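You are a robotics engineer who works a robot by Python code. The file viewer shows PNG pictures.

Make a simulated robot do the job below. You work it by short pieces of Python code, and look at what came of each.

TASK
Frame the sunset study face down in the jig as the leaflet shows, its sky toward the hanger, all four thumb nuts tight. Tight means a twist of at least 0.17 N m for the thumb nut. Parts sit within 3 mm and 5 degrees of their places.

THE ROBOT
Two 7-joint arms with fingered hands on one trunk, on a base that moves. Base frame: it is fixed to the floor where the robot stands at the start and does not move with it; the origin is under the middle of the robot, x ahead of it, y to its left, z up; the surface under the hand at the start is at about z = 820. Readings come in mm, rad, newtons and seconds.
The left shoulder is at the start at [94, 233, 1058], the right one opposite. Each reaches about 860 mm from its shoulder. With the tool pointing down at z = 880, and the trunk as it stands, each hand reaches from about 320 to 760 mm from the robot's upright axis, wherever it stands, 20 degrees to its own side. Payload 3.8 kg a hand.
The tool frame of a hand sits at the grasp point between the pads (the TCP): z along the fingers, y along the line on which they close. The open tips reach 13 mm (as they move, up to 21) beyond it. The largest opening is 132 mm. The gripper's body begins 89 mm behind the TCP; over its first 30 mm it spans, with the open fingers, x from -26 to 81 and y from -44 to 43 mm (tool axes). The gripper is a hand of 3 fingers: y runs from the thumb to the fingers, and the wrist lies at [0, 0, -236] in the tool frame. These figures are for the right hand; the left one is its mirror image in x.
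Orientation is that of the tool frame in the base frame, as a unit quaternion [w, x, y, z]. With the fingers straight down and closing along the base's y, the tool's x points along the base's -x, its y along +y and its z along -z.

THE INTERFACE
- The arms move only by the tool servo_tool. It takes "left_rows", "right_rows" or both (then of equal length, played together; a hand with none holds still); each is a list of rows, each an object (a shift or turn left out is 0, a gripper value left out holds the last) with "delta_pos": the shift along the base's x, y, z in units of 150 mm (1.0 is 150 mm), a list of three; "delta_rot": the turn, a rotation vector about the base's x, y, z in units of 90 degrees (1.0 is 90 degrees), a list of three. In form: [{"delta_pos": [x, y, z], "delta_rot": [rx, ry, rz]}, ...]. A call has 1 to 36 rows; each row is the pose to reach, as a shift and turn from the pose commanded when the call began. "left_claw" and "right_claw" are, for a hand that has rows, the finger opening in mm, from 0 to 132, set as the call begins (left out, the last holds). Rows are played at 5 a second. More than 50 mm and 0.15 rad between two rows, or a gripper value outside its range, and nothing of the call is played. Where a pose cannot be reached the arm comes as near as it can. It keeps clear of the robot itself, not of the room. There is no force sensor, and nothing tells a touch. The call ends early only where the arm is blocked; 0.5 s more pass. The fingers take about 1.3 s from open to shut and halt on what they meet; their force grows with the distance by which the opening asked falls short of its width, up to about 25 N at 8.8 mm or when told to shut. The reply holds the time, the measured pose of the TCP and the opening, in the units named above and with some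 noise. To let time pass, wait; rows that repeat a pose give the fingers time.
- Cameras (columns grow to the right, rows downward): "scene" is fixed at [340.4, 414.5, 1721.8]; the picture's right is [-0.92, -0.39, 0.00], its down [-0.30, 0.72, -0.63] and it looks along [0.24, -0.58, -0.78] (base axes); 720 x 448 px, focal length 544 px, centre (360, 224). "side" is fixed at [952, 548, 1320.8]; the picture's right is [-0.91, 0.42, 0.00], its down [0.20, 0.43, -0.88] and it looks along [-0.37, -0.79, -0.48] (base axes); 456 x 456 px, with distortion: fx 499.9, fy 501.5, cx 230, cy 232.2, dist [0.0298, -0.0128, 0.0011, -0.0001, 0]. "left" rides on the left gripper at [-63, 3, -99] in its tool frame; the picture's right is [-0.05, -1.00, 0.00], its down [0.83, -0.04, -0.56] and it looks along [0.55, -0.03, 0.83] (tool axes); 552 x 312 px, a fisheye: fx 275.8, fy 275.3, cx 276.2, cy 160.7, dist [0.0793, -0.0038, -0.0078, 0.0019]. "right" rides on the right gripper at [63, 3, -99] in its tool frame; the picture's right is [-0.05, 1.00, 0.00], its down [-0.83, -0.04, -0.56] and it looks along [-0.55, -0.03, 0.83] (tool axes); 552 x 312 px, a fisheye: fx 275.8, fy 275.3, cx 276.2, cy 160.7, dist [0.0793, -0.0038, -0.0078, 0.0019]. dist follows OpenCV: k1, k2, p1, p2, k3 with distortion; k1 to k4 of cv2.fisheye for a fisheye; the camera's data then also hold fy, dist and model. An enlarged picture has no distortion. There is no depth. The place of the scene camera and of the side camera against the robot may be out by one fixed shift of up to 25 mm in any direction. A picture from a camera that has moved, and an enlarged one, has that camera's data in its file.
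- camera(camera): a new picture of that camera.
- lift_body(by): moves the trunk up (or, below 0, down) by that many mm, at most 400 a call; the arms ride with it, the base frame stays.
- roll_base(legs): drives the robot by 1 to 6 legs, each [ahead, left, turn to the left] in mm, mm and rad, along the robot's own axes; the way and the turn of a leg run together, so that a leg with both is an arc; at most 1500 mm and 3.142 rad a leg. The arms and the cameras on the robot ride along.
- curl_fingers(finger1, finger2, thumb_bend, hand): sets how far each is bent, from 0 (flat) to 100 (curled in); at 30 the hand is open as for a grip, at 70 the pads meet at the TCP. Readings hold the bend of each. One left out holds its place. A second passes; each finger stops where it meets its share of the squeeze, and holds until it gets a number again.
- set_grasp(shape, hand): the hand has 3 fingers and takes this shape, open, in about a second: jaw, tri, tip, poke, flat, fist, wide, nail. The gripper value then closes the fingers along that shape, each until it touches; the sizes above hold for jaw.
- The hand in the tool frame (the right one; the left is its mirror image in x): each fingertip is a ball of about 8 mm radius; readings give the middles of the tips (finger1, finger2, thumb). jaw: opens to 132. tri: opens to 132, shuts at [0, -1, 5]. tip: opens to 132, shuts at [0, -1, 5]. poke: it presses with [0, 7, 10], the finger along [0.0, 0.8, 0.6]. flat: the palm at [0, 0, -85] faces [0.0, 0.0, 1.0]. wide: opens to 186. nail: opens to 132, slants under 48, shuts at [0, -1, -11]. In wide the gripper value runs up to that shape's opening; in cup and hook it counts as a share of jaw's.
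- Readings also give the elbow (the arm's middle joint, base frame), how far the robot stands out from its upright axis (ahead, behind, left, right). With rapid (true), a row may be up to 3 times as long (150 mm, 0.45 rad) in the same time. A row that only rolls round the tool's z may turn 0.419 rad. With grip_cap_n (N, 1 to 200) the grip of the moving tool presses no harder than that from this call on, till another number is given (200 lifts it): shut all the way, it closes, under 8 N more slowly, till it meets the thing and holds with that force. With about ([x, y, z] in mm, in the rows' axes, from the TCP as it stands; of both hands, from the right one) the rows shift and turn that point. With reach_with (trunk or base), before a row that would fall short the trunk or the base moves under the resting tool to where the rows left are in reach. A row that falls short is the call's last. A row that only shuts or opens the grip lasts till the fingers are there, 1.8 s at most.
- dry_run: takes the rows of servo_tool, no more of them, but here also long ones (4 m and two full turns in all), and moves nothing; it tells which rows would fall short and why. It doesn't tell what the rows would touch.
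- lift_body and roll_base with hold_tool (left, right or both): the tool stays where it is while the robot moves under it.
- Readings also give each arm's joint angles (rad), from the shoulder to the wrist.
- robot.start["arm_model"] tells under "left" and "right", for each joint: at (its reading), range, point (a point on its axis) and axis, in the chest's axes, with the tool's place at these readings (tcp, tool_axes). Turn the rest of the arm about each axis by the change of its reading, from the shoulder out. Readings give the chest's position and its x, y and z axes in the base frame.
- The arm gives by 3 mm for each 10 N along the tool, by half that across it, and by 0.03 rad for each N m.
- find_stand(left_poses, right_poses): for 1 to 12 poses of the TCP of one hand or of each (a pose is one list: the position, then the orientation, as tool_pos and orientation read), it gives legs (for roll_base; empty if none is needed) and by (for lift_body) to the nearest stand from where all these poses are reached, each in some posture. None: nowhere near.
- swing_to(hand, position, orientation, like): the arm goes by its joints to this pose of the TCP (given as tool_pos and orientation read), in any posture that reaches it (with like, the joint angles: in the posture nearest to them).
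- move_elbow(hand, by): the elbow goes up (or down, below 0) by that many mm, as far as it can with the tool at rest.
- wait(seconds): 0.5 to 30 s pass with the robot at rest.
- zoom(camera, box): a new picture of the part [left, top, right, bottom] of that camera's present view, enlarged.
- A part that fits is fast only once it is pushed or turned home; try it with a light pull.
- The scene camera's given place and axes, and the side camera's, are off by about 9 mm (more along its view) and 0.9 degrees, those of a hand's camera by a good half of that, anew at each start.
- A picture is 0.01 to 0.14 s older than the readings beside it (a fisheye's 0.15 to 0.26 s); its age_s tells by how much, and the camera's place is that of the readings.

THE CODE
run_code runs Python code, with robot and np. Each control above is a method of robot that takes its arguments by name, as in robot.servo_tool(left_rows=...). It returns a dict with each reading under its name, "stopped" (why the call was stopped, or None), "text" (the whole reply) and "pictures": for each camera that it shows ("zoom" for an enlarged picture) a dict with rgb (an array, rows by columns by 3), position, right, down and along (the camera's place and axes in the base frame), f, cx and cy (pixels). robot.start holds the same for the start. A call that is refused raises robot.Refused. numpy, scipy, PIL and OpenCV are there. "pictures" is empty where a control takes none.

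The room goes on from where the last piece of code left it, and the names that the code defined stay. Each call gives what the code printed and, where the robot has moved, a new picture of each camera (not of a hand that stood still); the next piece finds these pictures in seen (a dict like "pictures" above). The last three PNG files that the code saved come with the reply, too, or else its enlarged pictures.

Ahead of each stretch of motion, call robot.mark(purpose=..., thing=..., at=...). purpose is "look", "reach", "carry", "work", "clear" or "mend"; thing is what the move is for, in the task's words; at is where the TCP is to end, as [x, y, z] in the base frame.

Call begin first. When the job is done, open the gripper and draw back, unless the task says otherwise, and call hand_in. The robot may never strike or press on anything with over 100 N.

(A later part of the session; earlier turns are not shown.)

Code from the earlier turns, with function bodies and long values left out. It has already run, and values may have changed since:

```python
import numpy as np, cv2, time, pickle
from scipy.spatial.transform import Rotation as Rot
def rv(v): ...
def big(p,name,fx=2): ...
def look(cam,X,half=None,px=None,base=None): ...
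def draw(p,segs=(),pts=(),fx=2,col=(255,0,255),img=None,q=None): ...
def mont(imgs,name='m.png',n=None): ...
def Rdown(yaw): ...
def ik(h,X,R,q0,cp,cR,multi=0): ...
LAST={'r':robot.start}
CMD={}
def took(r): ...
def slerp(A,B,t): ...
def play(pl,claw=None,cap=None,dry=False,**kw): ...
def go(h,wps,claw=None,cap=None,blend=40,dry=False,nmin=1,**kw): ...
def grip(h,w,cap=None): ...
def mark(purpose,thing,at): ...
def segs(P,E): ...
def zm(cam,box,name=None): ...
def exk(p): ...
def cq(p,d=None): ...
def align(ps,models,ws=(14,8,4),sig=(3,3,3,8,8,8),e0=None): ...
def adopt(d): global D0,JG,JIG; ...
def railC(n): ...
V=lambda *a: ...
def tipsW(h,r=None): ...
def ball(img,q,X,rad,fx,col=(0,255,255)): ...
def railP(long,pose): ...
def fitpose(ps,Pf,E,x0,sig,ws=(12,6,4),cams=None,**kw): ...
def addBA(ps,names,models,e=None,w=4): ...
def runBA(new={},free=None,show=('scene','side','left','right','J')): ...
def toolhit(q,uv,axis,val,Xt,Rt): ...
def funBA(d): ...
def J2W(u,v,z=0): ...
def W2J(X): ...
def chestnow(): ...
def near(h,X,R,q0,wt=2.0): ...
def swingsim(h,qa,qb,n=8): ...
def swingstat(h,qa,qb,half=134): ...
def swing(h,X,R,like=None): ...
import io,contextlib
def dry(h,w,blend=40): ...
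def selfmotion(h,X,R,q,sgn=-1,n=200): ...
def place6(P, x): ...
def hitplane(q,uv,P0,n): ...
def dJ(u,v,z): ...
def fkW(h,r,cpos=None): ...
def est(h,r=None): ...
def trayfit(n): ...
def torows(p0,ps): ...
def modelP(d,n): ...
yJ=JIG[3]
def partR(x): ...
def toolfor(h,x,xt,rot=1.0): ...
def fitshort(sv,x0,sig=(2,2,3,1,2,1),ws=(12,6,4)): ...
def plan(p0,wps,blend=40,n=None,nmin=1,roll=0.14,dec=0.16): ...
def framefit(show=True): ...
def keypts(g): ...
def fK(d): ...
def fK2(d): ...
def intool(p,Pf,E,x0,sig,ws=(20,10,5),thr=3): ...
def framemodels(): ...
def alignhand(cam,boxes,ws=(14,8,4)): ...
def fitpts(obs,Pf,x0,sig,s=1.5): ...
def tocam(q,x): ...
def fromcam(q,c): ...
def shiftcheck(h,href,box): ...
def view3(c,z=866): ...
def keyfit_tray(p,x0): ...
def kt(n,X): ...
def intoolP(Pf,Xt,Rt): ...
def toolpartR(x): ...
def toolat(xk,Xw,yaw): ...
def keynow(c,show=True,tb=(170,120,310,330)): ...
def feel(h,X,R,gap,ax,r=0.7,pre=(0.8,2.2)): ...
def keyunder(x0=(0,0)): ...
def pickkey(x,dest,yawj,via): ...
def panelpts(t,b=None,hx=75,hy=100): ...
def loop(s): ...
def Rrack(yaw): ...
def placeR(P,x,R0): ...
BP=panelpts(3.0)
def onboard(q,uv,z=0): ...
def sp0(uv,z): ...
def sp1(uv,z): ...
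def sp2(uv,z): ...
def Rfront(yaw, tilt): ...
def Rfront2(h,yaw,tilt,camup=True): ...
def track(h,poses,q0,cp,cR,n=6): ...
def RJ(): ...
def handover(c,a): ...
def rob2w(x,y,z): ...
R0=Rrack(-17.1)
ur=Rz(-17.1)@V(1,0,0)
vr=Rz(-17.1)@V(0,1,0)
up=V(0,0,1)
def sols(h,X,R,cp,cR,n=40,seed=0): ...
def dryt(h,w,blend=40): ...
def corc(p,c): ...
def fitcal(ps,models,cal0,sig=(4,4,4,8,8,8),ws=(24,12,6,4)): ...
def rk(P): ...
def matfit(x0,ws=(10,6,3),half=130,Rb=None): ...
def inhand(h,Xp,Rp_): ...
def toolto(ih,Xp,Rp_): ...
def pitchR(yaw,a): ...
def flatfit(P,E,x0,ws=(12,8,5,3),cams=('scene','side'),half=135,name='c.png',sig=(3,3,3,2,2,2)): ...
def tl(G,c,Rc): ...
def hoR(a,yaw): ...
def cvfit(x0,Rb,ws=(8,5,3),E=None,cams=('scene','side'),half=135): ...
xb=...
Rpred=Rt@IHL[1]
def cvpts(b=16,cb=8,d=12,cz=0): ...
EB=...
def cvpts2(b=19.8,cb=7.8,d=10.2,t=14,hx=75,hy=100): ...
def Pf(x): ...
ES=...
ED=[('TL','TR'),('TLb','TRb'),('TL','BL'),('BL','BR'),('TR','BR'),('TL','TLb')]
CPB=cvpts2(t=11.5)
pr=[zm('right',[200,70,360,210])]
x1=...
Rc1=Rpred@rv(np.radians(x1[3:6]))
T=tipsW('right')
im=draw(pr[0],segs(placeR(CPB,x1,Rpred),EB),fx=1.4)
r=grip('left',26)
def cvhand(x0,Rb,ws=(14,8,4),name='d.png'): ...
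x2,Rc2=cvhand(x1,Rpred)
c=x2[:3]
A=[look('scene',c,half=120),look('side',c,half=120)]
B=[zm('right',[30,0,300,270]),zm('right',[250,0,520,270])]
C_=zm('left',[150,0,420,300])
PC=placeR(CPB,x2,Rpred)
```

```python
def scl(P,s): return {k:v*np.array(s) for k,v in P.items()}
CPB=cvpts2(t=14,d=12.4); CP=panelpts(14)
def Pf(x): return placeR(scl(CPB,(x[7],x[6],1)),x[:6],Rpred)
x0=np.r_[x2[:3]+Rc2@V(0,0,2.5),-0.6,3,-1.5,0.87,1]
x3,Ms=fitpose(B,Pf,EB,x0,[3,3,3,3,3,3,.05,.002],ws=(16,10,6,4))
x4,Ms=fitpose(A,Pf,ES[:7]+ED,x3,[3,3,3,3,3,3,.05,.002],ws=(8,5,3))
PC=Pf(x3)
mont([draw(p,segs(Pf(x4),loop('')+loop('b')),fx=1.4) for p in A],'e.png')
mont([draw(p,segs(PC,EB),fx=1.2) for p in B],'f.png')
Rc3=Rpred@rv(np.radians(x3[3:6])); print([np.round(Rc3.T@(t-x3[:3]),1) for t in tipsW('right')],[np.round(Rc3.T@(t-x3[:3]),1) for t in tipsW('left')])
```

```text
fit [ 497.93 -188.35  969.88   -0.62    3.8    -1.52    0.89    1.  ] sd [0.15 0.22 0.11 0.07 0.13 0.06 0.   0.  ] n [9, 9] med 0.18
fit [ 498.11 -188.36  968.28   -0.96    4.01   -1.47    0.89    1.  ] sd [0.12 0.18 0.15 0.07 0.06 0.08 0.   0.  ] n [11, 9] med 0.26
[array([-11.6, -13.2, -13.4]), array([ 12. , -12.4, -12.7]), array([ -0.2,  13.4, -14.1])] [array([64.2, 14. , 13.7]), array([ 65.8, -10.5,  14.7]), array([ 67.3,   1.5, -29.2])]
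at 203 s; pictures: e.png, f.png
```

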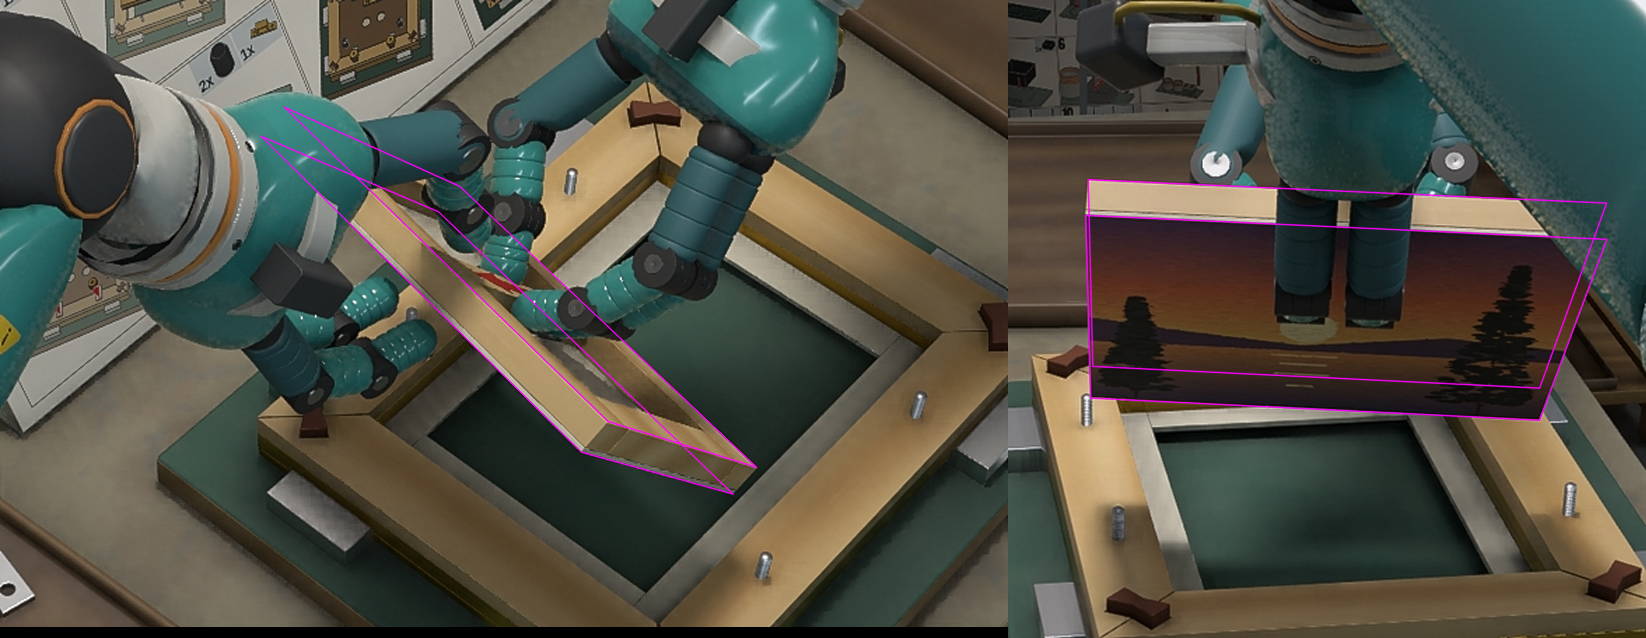

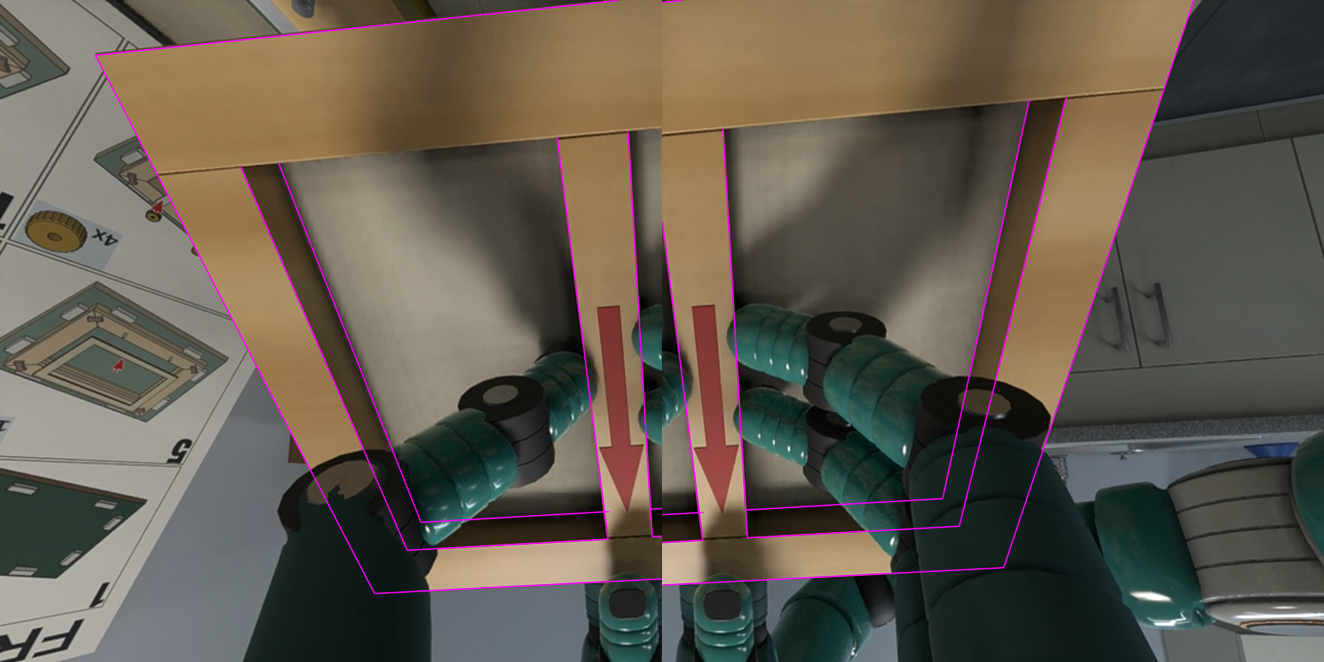

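```python
cp,cR=chestnow()
Bc=xb[:3].copy(); Rb0=R0@rv(np.radians([0.2,0,0]))
for dz in (0,-50,-100):
  for tilt in (5,10,15,20):
    Rt_=Rfront(-17,tilt); q,e,m,el=ik('left',Bc+67*vr-5*up,Rt_,[1.8,1.5,-1.3,1.9,-2.6,1.0,0.3],cp+V(0,0,dz),cR); q2_,e2,m2,el2=ik('left',J2W(-5,67,870),Rfront(yJ,90+tilt),[2.38,.49,-1.84,1,-.55,1.6,-.45],cp+V(0,0,dz),cR)
    print(dz,tilt,np.round(q,2),round(e,1),round(m,2),el.round(),'|',round(e2,1),round(m2,2))
# finger geometry of the left hand at this opening
p=zm('left',[90,90,450,260]); big(p,'e.png',2); pK=p
print(LAST['r']['left_fingertips'])
```

```text
0 5 [ 1.38 -0.15  1.29  1.86 -2.86  0.9  -2.6 ] 0.0 0.0 [410.  -7. 828.] | 0.0 0.63
0 10 [ 1.56 -0.16  1.53  1.87 -2.86  1.   -2.81] 19.3 0.0 [421. -37. 868.] | 0.0 0.61
0 15 [ 0.72  1.09  0.04  1.83 -2.86  0.94 -0.73] 25.3 0.0 [521. 357. 888.] | 0.0 0.63
0 20 [ 0.85  1.38 -0.33  1.84 -2.86  0.96 -0.33] 4.2 0.0 [547. 374. 971.] | 0.0 0.59
-50 5 [ 1.65 -0.15  1.55  1.91 -2.86  1.03 -2.85] 16.1 0.0 [428. -49. 842.] | 0.0 0.55
-50 10 [ 0.75  0.96  0.2   1.87 -2.86  0.97 -0.93] 27.6 0.0 [516. 335. 811.] | 0.0 0.54
-50 15 [ 0.85  1.4  -0.25  1.88 -2.86  0.98 -0.35] 7.5 0.0 [547. 378. 931.] | 0.0 0.53
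-50 20 [ 1.1   1.6  -0.63  1.88 -2.76  0.94 -0.16] 0.0 0.1 [554. 376. 998.] | 0.0 0.51
-100 5 [ 0.84  0.78  0.37  1.9  -2.86  0.99 -1.21] 28.9 0.0 [511. 287. 729.] | 0.0 0.47
-100 10 [ 0.86  1.43 -0.18  1.9  -2.86  0.99 -0.38] 10.1 0.0 [548. 379. 891.] | 0.0 0.46
-100 15 [ 1.09  1.62 -0.54  1.91 -2.78  0.96 -0.18] 0.0 0.08 [551. 380. 957.] | 0.0 0.44
-100 20 [ 1.34  1.69 -0.8   1.89 -2.62  0.94 -0.2 ] 0.0 0.24 [551. 376. 987.] | 0.0 0.42
[[-12.1, 20.6, 5.1], [12.5, 21.2, 4.4], [-0.2, -22.6, 4.2]]
at 203 s; pictures: e.png
```

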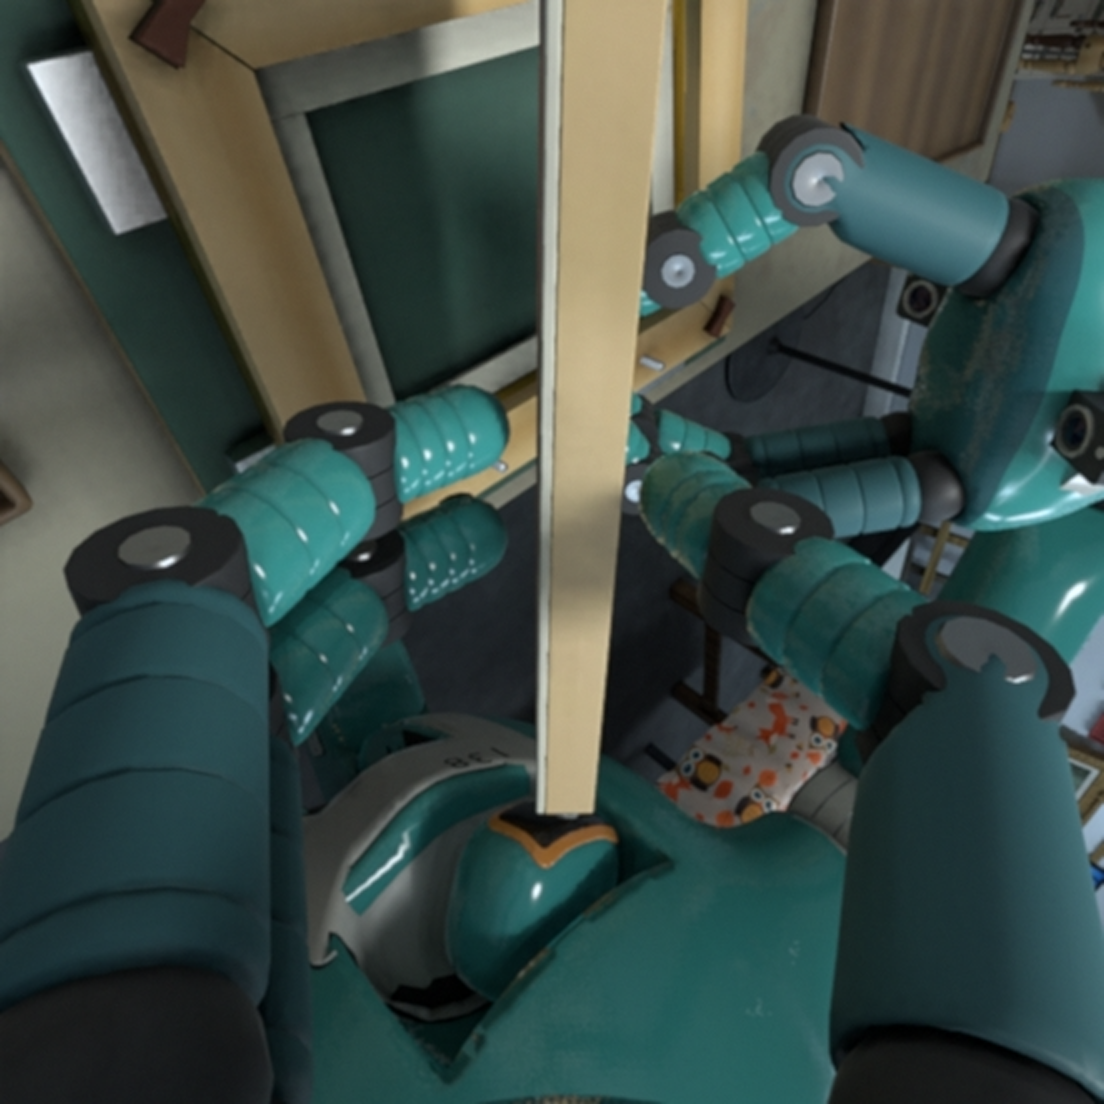

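```python
RCF=RJ()@np.diag([1.,-1,-1])
xa=(x3+x4)/2; IHR=inhand('right',x4[:3],Rpred@rv(np.radians(xa[3:6])))
Rg=Rfront(-17,25); XB=Bc+1.5*ur+67*vr-4.8*up
X,R=CMD['left']; Xo=X-R@V(0,0,45)
wl=[(J2W(110,370,985),slerp(R,Rg,0.55)),(XB-50*ur+8*up,Rg)]
Rp=Rfront(yJ,115)
print(dryt('left',[(Xo,R)]+wl+[(XB,Rg),(XB+42*up,Rg),(J2W(170,400,955),Rfront(-18,50)),(J2W(-5,67,915),Rp),(J2W(-5,67,875),Rp)]))
wr=[toolto(IHR,J2W(0,10,925),slerp(Rc3,RCF,0.85)),toolto(IHR,J2W(0,0,882),RCF)]
print(dryt('right',wr+[toolto(IHR,J2W(0,0,845),RCF)]))
print(np.round(W2J(Xo)),np.round(W2J(XB)))
```

```text
every row is in reach
every row is in reach
[  33.  167. 1060.] [318. 447. 894.]
at 203 s; pictures: scene, side
```

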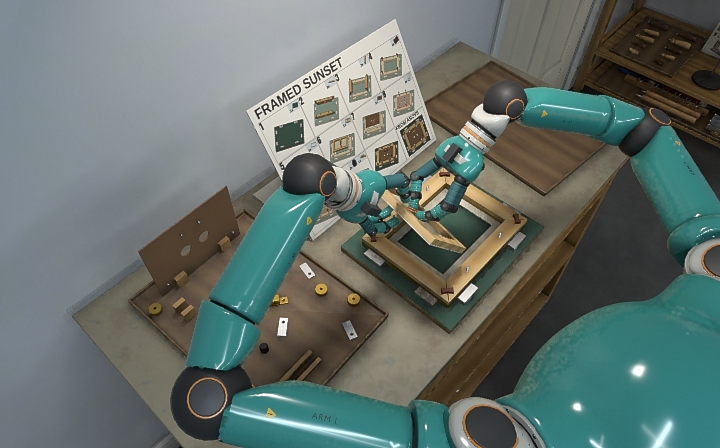

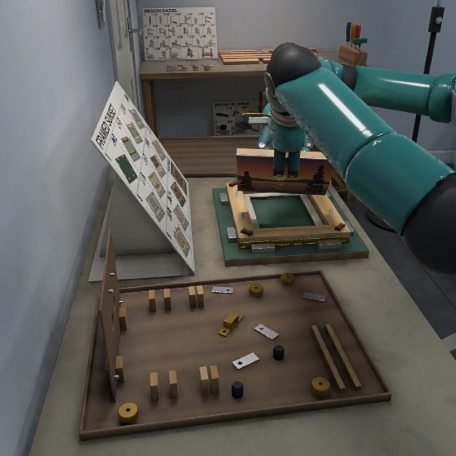

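```python
def path(p0,wps,n=None,v=42,w=0.135,sm=0.09):
    "smooth rows through the waypoints, eased at both ends"
    P=[p0]+[(np.array(a[0],float),a[1]) for a in wps]
    L=[max(np.linalg.norm(b[0]-a[0])/v,np.linalg.norm(Rot.from_matrix(b[1]@a[1].T).as_rotvec())/w,1e-6) for a,b in zip(P[:-1],P[1:])]
    S=np.r_[0,np.cumsum(L)]; tot=S[-1]; n=n or int(np.ceil(tot))+2
    def at(s):
        s=min(max(s,0),tot); k=min(np.searchsorted(S,s,'right')-1,len(L)-1); t=(s-S[k])/L[k]; return P[k][0]*(1-t)+P[k+1][0]*t,slerp(P[k][1],P[k+1][1],t)
    vel=np.minimum(np.minimum(np.arange(1,n+1),np.arange(n,0,-1))/2.5,1); ss=np.cumsum(vel)/vel.sum()*tot; out=[]
    for s in ss:
        d=min(0.7,s,tot-s); A,B,C=at(s-d),at(s),at(s+d); out.append((0.25*A[0]+0.5*B[0]+0.25*C[0],slerp(B[1],slerp(A[1],C[1],0.5),0.5)))
    return out
PL=path(CMD['left'],[(Xo,R)]+wl); PR=path(CMD['right'],wr); print(len(PL),len(PR))
n=max(len(PL),len(PR)+4); PL=path(CMD['left'],[(Xo,R)]+wl,n); PR=[CMD['right']]*4+path(CMD['right'],wr,n-4)
with contextlib.redirect_stdout(io.StringIO()): rr=play({'left':PL,'right':PR},dry=True)
print(rr['text'].split('\n')[0])
print([np.round(W2J(p[0])).tolist() for p in PL[:6]])
if 'every row' in rr['text']:
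    mark('carry','sunset study (canvas)',wr[-1][0])
    r=play({'left':PL,'right':PR},{'left':72})
    print(r['stopped'],r['left_joint angles'],r['right_fingertips'],r['right_grip_width'],r['right_tool_pos'],CMD['right'][0])
```

```text
14 14
every row is in reach
[[29.0, 144.0, 1036.0], [33.0, 161.0, 1048.0], [40.0, 184.0, 1051.0], [49.0, 209.0, 1044.0], [59.0, 233.0, 1035.0], [68.0, 258.0, 1026.0]]
None [1.435, 1.756, -1.178, 2.063, -2.808, 0.935, 0.12] [[12.4, 10.2, 5.7], [-12.3, 12.3, 4.0], [-0.4, -13.2, 3.0]] 11.2 [450.2, -271.0, 899.6] [ 448.66 -271.17  900.38]
at 207 s; pictures: scene, right, left, side
```

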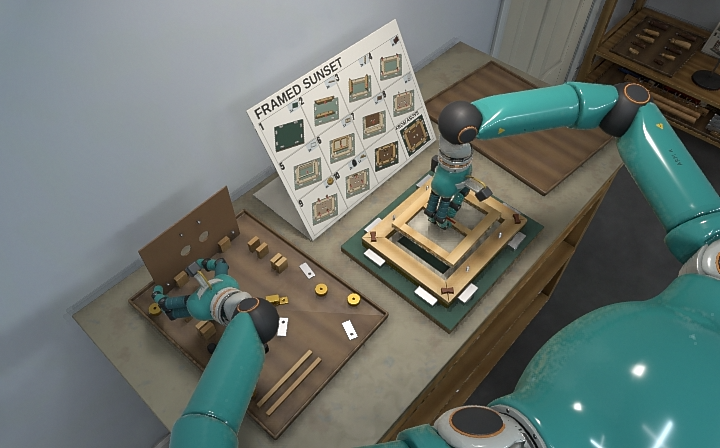

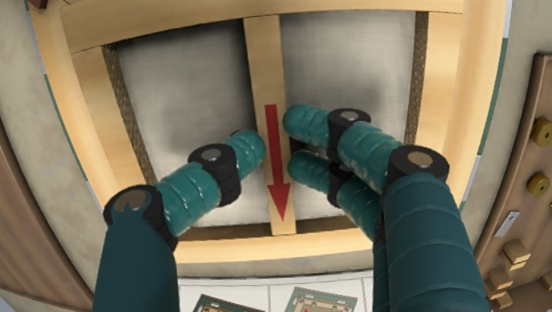

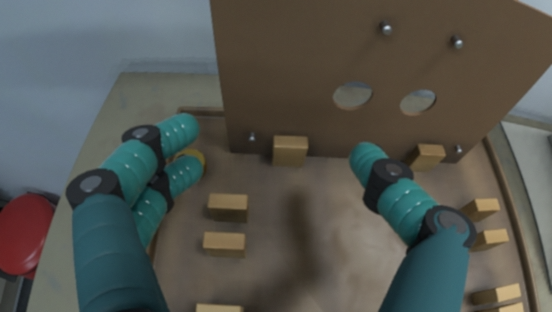

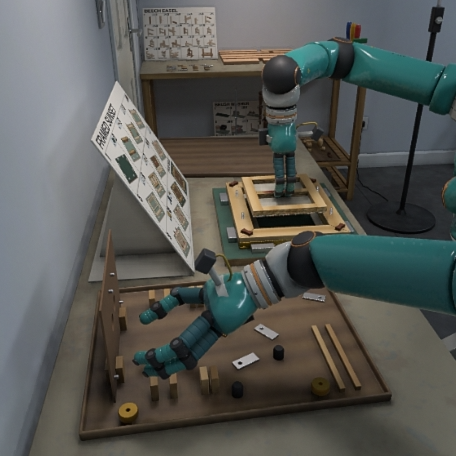

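```python
FL=np.diag([1.,-1,-1])
def cvflat(x): return place6({k:FL@v for k,v in scl(CPB,(1,x[6],1)).items()},x[:6])
ESC=loop('b')+[('TLw','BLw'),('TRw','BRw'),('TLw','TLc'),('TRw','TRc'),('BLw','BLc'),('BRw','BRc'),('BR','BL'),('TR','BR'),('BR','BRb')]
def cvmeas(x0,ws=(14,8,5,3)):
    c=J2W(*x0[:3]); A=[look('scene',c,half=125),look('side',c,half=125)]
    x,Ms=fitpose(A,cvflat,ESC,x0,[3,3,3,2,2,2,.05],ws=ws)
    B=[zm('right',[30,0,300,270]),zm('right',[250,0,520,270])]
    xr,Ms=fitpose(B,cvflat,EB,x,[3,3,3,2,2,2,.05],ws=(10,6,4))
    mont([draw(p,segs(cvflat(x),ESC),fx=1.4) for p in A],'e.png'); mont([draw(p,segs(cvflat(xr),EB),fx=1.2) for p in B],'f.png')
    print([np.round(partR(x).T@(t-J2W(*x[:3])),1) for t in tipsW('right')]); return x,xr
x,xr=cvmeas(V(1.5,0,881,0,0,0,0.86))
```

```text
fit [  1.74   0.12 881.53   0.93  -1.31   0.21   0.82] sd [0.07 0.15 0.12 0.07 0.11 0.09 0.  ] n [11, 12] med 0.11
fit [  2.89  -0.44 882.37   0.86  -1.36   0.12   0.82] sd [0.07 0.05 0.14 0.06 0.08 0.15 0.  ] n [9, 10] med 0.17
[array([-11.8,  11.2,  13.3]), array([13. , 12.5, 13.8]), array([  0.3, -12.6,  14.7])]
at 207 s; pictures: e.png, f.png
```

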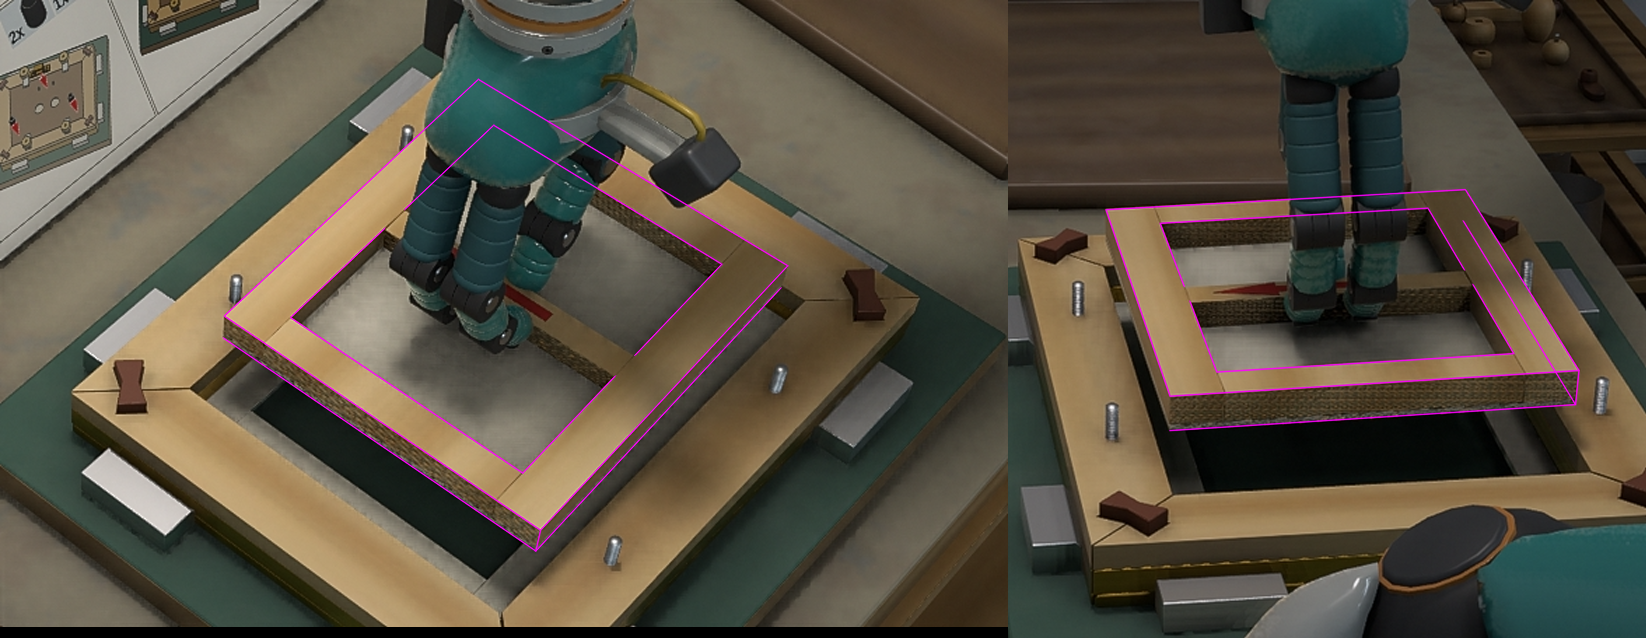

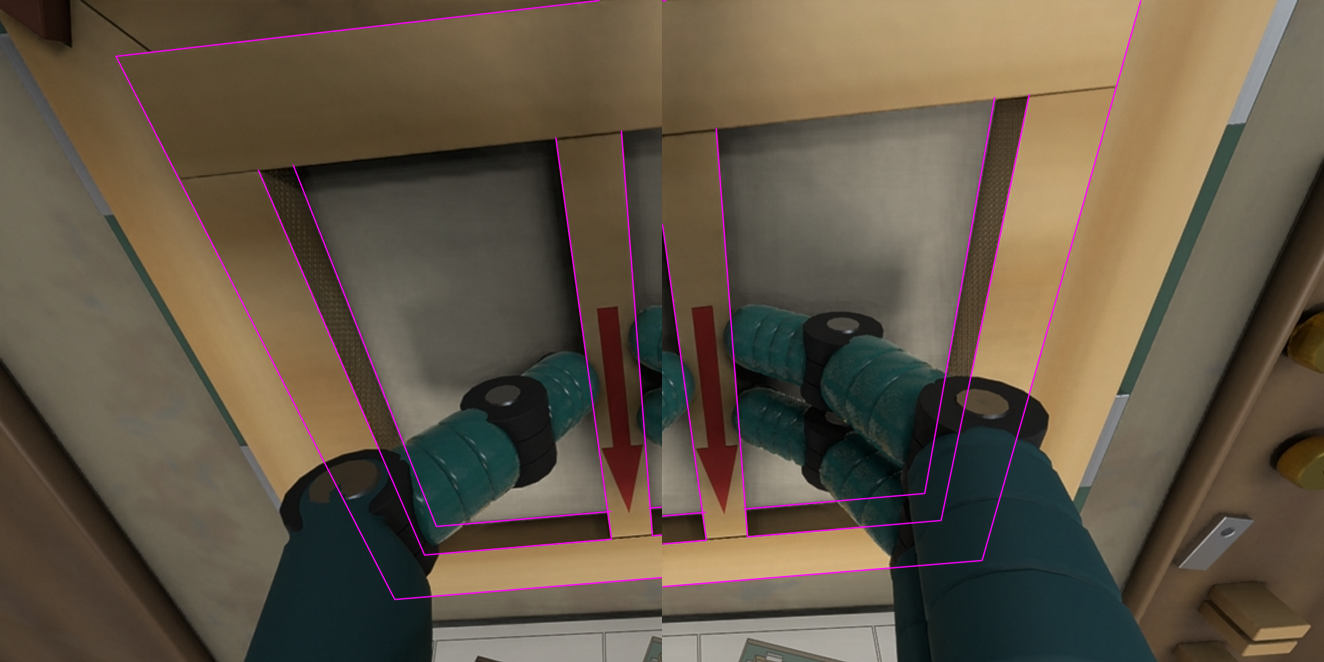

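```python
Xa,Ra=toolfor('right',x[:6],V(0.4,0,866.5,0,0,0))
r=go('right',[(Xa,Ra)],nmin=3)
x,xr=cvmeas(V(0,0,866,0,0,0,0.82),ws=(8,5,3))
```

```text
fit [  0.47   0.72 866.29   0.    -0.13   0.16   0.82] sd [0.06 0.16 0.12 0.06 0.1  0.09 0.  ] n [12, 12] med 0.09
fit [  1.58  -0.44 867.21   0.07  -0.08   0.15   0.82] sd [0.07 0.05 0.15 0.06 0.07 0.15 0.  ] n [9, 10] med 0.16
[array([-10.9,  10.6,  13.6]), array([13.9, 11.8, 14.1]), array([  1.2, -13.3,  15.1])]
at 208 s; pictures: scene, right, side, e.png, f.png
```

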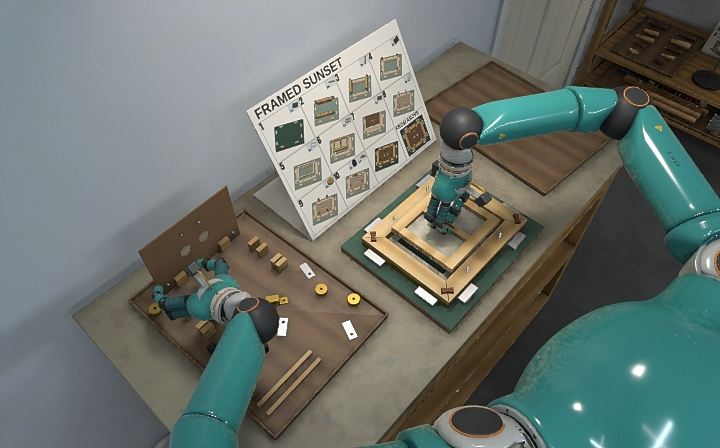

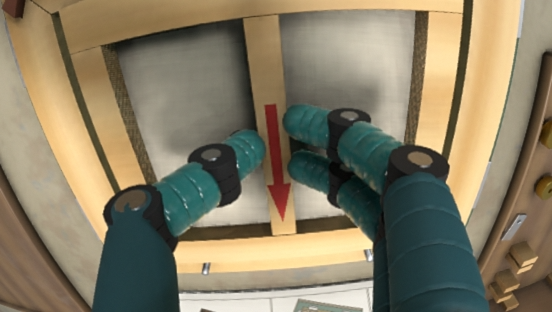

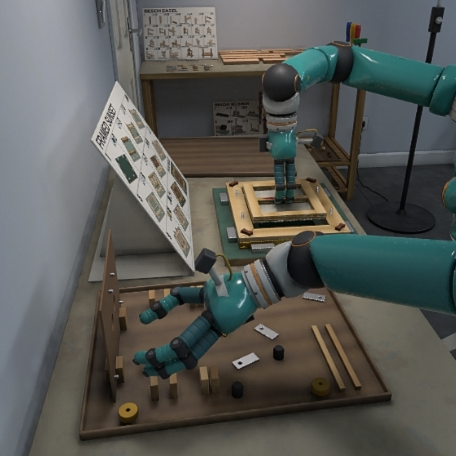

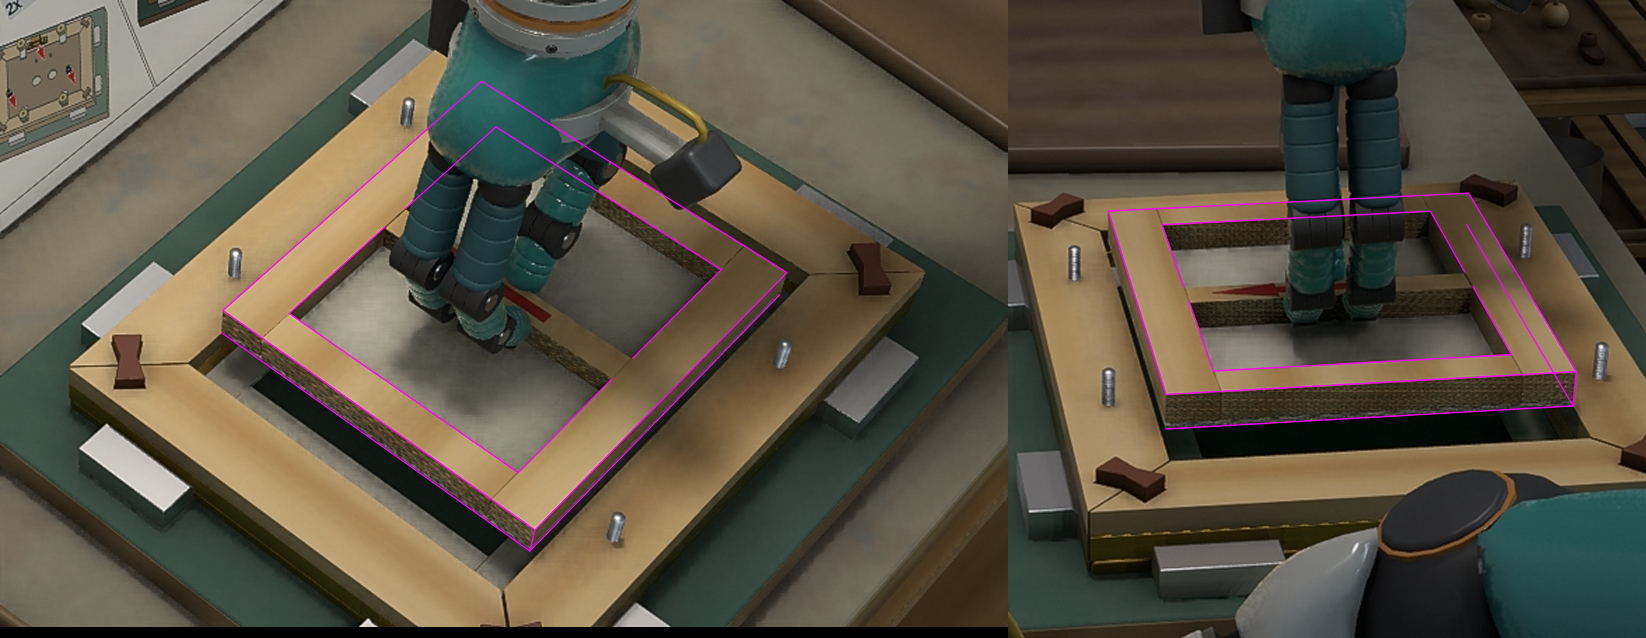

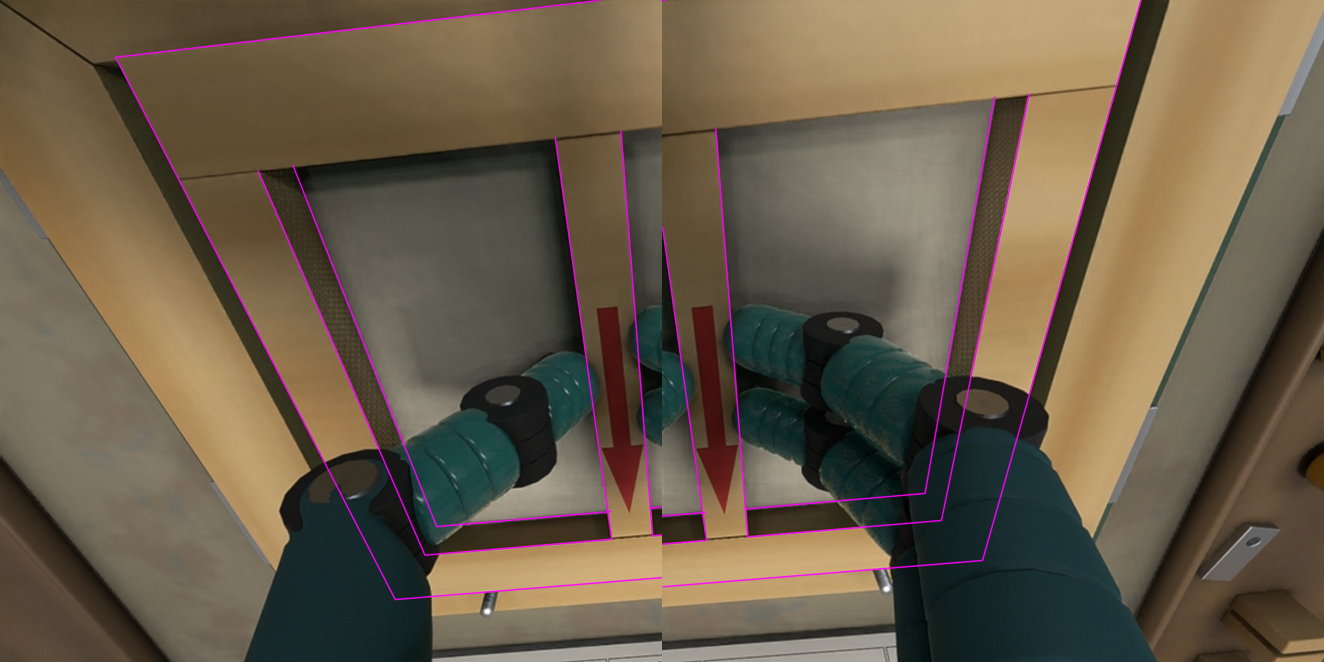

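```python
X,R=CMD['right']; X1=X+dJ(-0.3,-0.4,-7.5)
r=go('right',[(X1,R,4)],nmin=2)
x,xr=cvmeas(V(0,0,859,0,0,0,0.82),ws=(10,6,3))
if x[2]<860.3 and abs(x[4])<0.8 and abs(x[5])<0.8:
    r=go('right',[(X1+dJ(-0.5*x[0],-0.5*x[1],844.8-x[2]),R,6)],nmin=3)
    x,xr=cvmeas(V(0,0,845.2,0,0,0,0.82),ws=(10,6,3))
```

```text
fit [ -1.32   1.58 859.6    0.02  -0.11   0.19   0.82] sd [0.07 0.16 0.12 0.07 0.11 0.1  0.  ] n [11, 12] med 0.15
fit [ -1.28   1.46 860.9    0.03  -0.1    0.09   0.82] sd [0.07 0.05 0.14 0.06 0.08 0.15 0.  ] n [8, 9] med 0.16
[array([-11. ,  11.6,  14.2]), array([13.8, 12.8, 14.7]), array([  1.1, -12.3,  15.7])]
fit [  0.41  -0.08 845.63   0.17   0.03  -0.     0.82] sd [0.07 0.17 0.13 0.08 0.12 0.1  0.  ] n [10, 10] med 0.13
fit [  0.57  -1.45 846.68   0.14   0.12   0.05   0.82] sd [0.07 0.05 0.15 0.06 0.07 0.15 0.  ] n [9, 10] med 0.18
[array([-12.2,  10.4,  14.3]), array([12.6, 11.7, 14.7]), array([ -0. , -13.5,  15.7])]
at 210 s; pictures: scene, right, side, e.png, f.png
```

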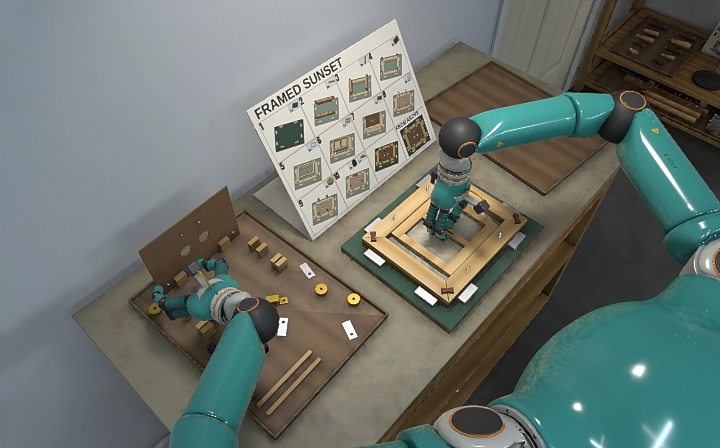

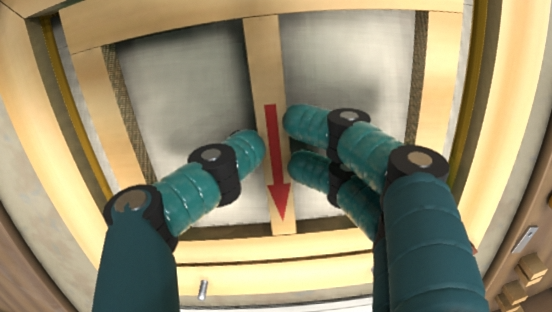

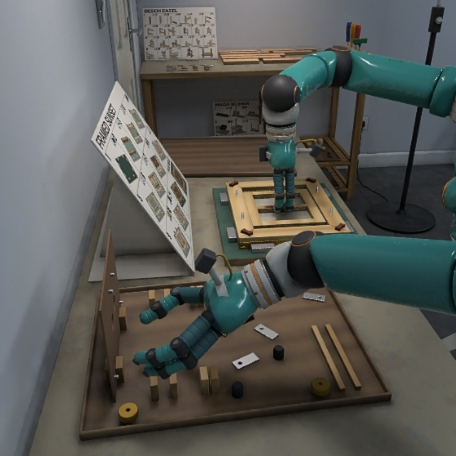

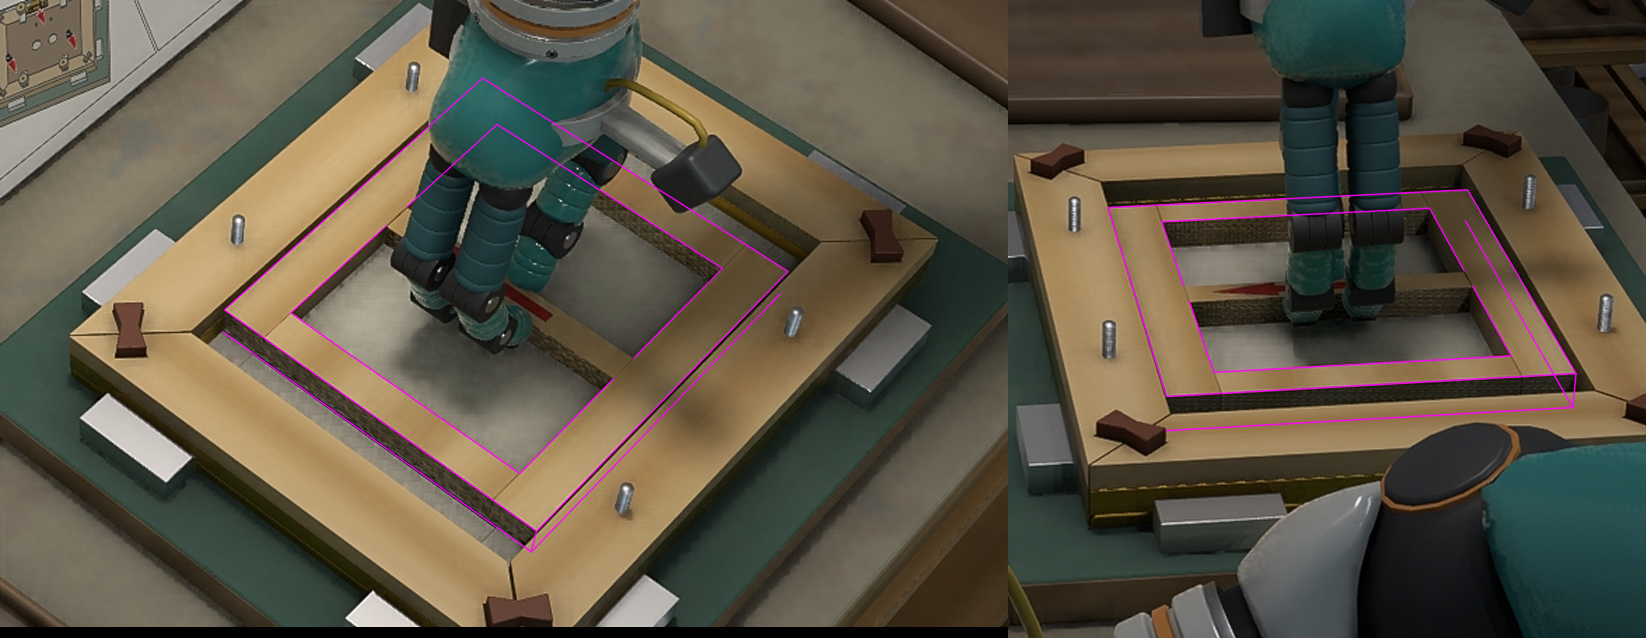

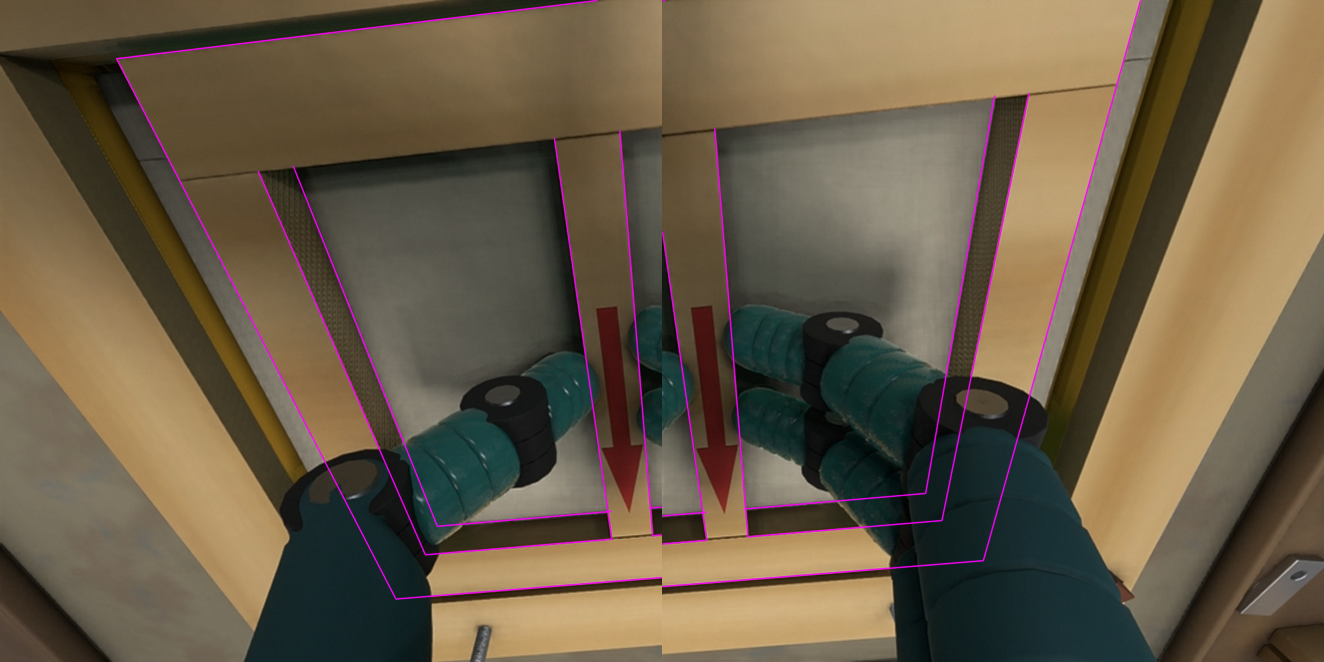

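```python
Xp=J2W(-20,-205,950); Rp_=Rdown(yJ+80)
mark('clear','sunset study (canvas)',Xp)
r=grip('right',36)
X,R=CMD['right']
w=[(X+V(0,0,50),R),(Xp,Rp_)]
print(dryt('right',w))
r=go('right',[(X+V(0,0,25),R)],nmin=1) if False else None
PR=path(CMD['right'],w); r=play({'right':PR},{'right':60})
print(r['stopped'],r['right_joint angles'])
c=J2W(0,0,855); A=[look('scene',c,half=135),look('side',c,half=135)]
x,Ms=fitpose(A,cvflat,ESC[:10],V(0.4,0,845.3,0,0,0,1.0),[3,3,3,2,2,2,.05],ws=(8,5,3))
mont([draw(p,segs(cvflat(x),ESC[:10]),fx=1.4) for p in A],'e.png')
```

```text
every row is in reach
None [2.002, 1.321, -1.117, 1.693, -1.361, 1.78, 0.773]
fit [  0.46  -0.85 845.73   0.16   0.07   0.01   1.  ] sd [0.07 0.21 0.14 0.07 0.12 0.12 0.  ] n [10, 10] med 0.16
at 215 s; pictures: scene, right, side, e.png
```

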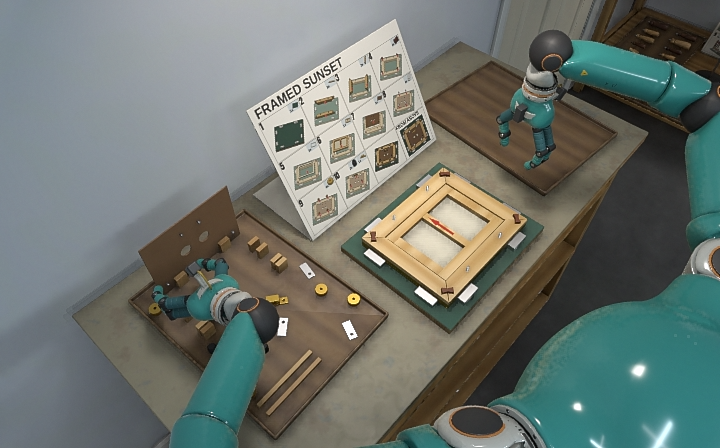

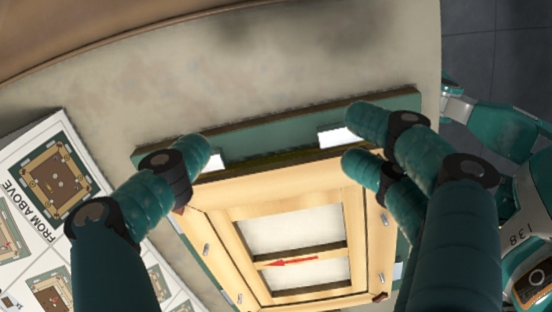

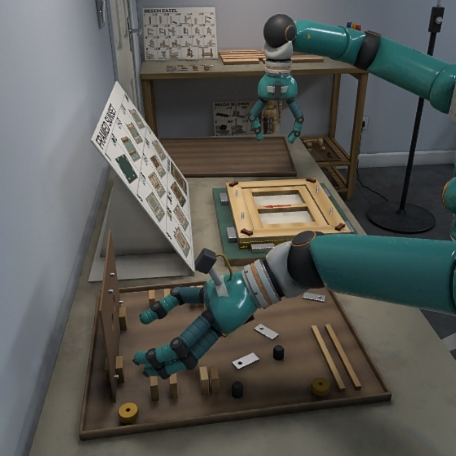

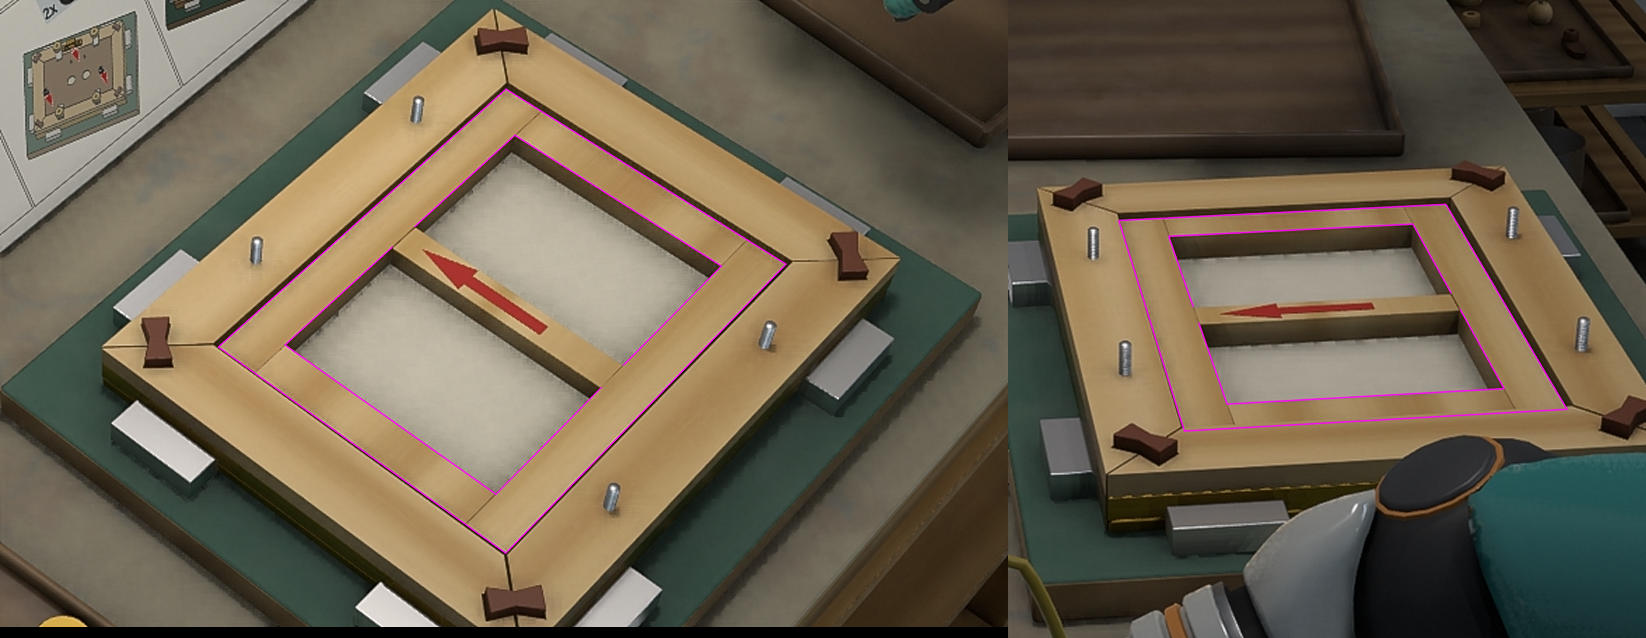

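```python
def circ(n,c,r,z=0,k=16): return {f'{n}{i}':V(c[0]+r*np.cos(2*np.pi*i/k),c[1]+r*np.sin(2*np.pi*i/k),z) for i in range(k)}
def ring(n,k=16): return [(f'{n}{i}',f'{n}{(i+1)%k}') for i in range(k)]
BPH=dict(BP); BPH.update(circ('hl',(-4.8,22),12)); BPH.update(circ('hr',(-4.8,-22),12))
PINS={'HL':(46.5,20),'HR':(46.5,-20),'BL':(-48,82),'BR':(-48,-82)}
for k,c in PINS.items(): BPH.update(circ('p'+k,c,2.5,6,8))
EBB=[('TL','TR'),('TLb','TRb'),('TL','BL'),('TLb','BLb'),('TR','BR')]
EH=ring('hl')+ring('hr')+sum([ring('p'+k,8) for k in PINS],[])
ps=[look('scene',Bc,half=125),look('side',Bc,half=125)]
xb,Ms=fitpose(ps,lambda x:placeR(BP,x,R0),EBB,np.r_[Bc,0,0,0],[3,3,1,3,1,1],ws=(8,5,3))
PB=placeR(BPH,xb,R0); T=tipsW('left')
ims=[draw(p,segs(PB,EBB+EH),fx=1.4) for p in ps]
for p,im in zip(ps,ims):
    for t in T: ball(im,cq(p),t,8,1.4)
mont(ims,'e.png')
pl=[zm('left',[110,0,340,220]),zm('left',[300,0,530,220])]
ims=[draw(p,segs(PB,loop('')+EH),fx=1.5) for p in pl]
for p,im in zip(pl,ims):
    for t in T: ball(im,cq(p),t,8,1.5)
mont(ims,'f.png'); print(LAST['r']['left_fingertips'],LAST['r']['left_tool_pos'],CMD['left'][0])
```

```text
fit [875.17 -20.82 898.68   0.21  -0.04   0.02] sd [0.12 0.17 0.31 0.06 0.13 0.13] n [5, 5] med 0.2
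[[-11.9, 43.5, 5.1], [12.7, 44.3, 5.7], [-0.4, -45.0, 4.0]] [847.0, 57.1, 898.7] [849.74  57.13 901.87]
at 215 s; pictures: e.png, f.png
```

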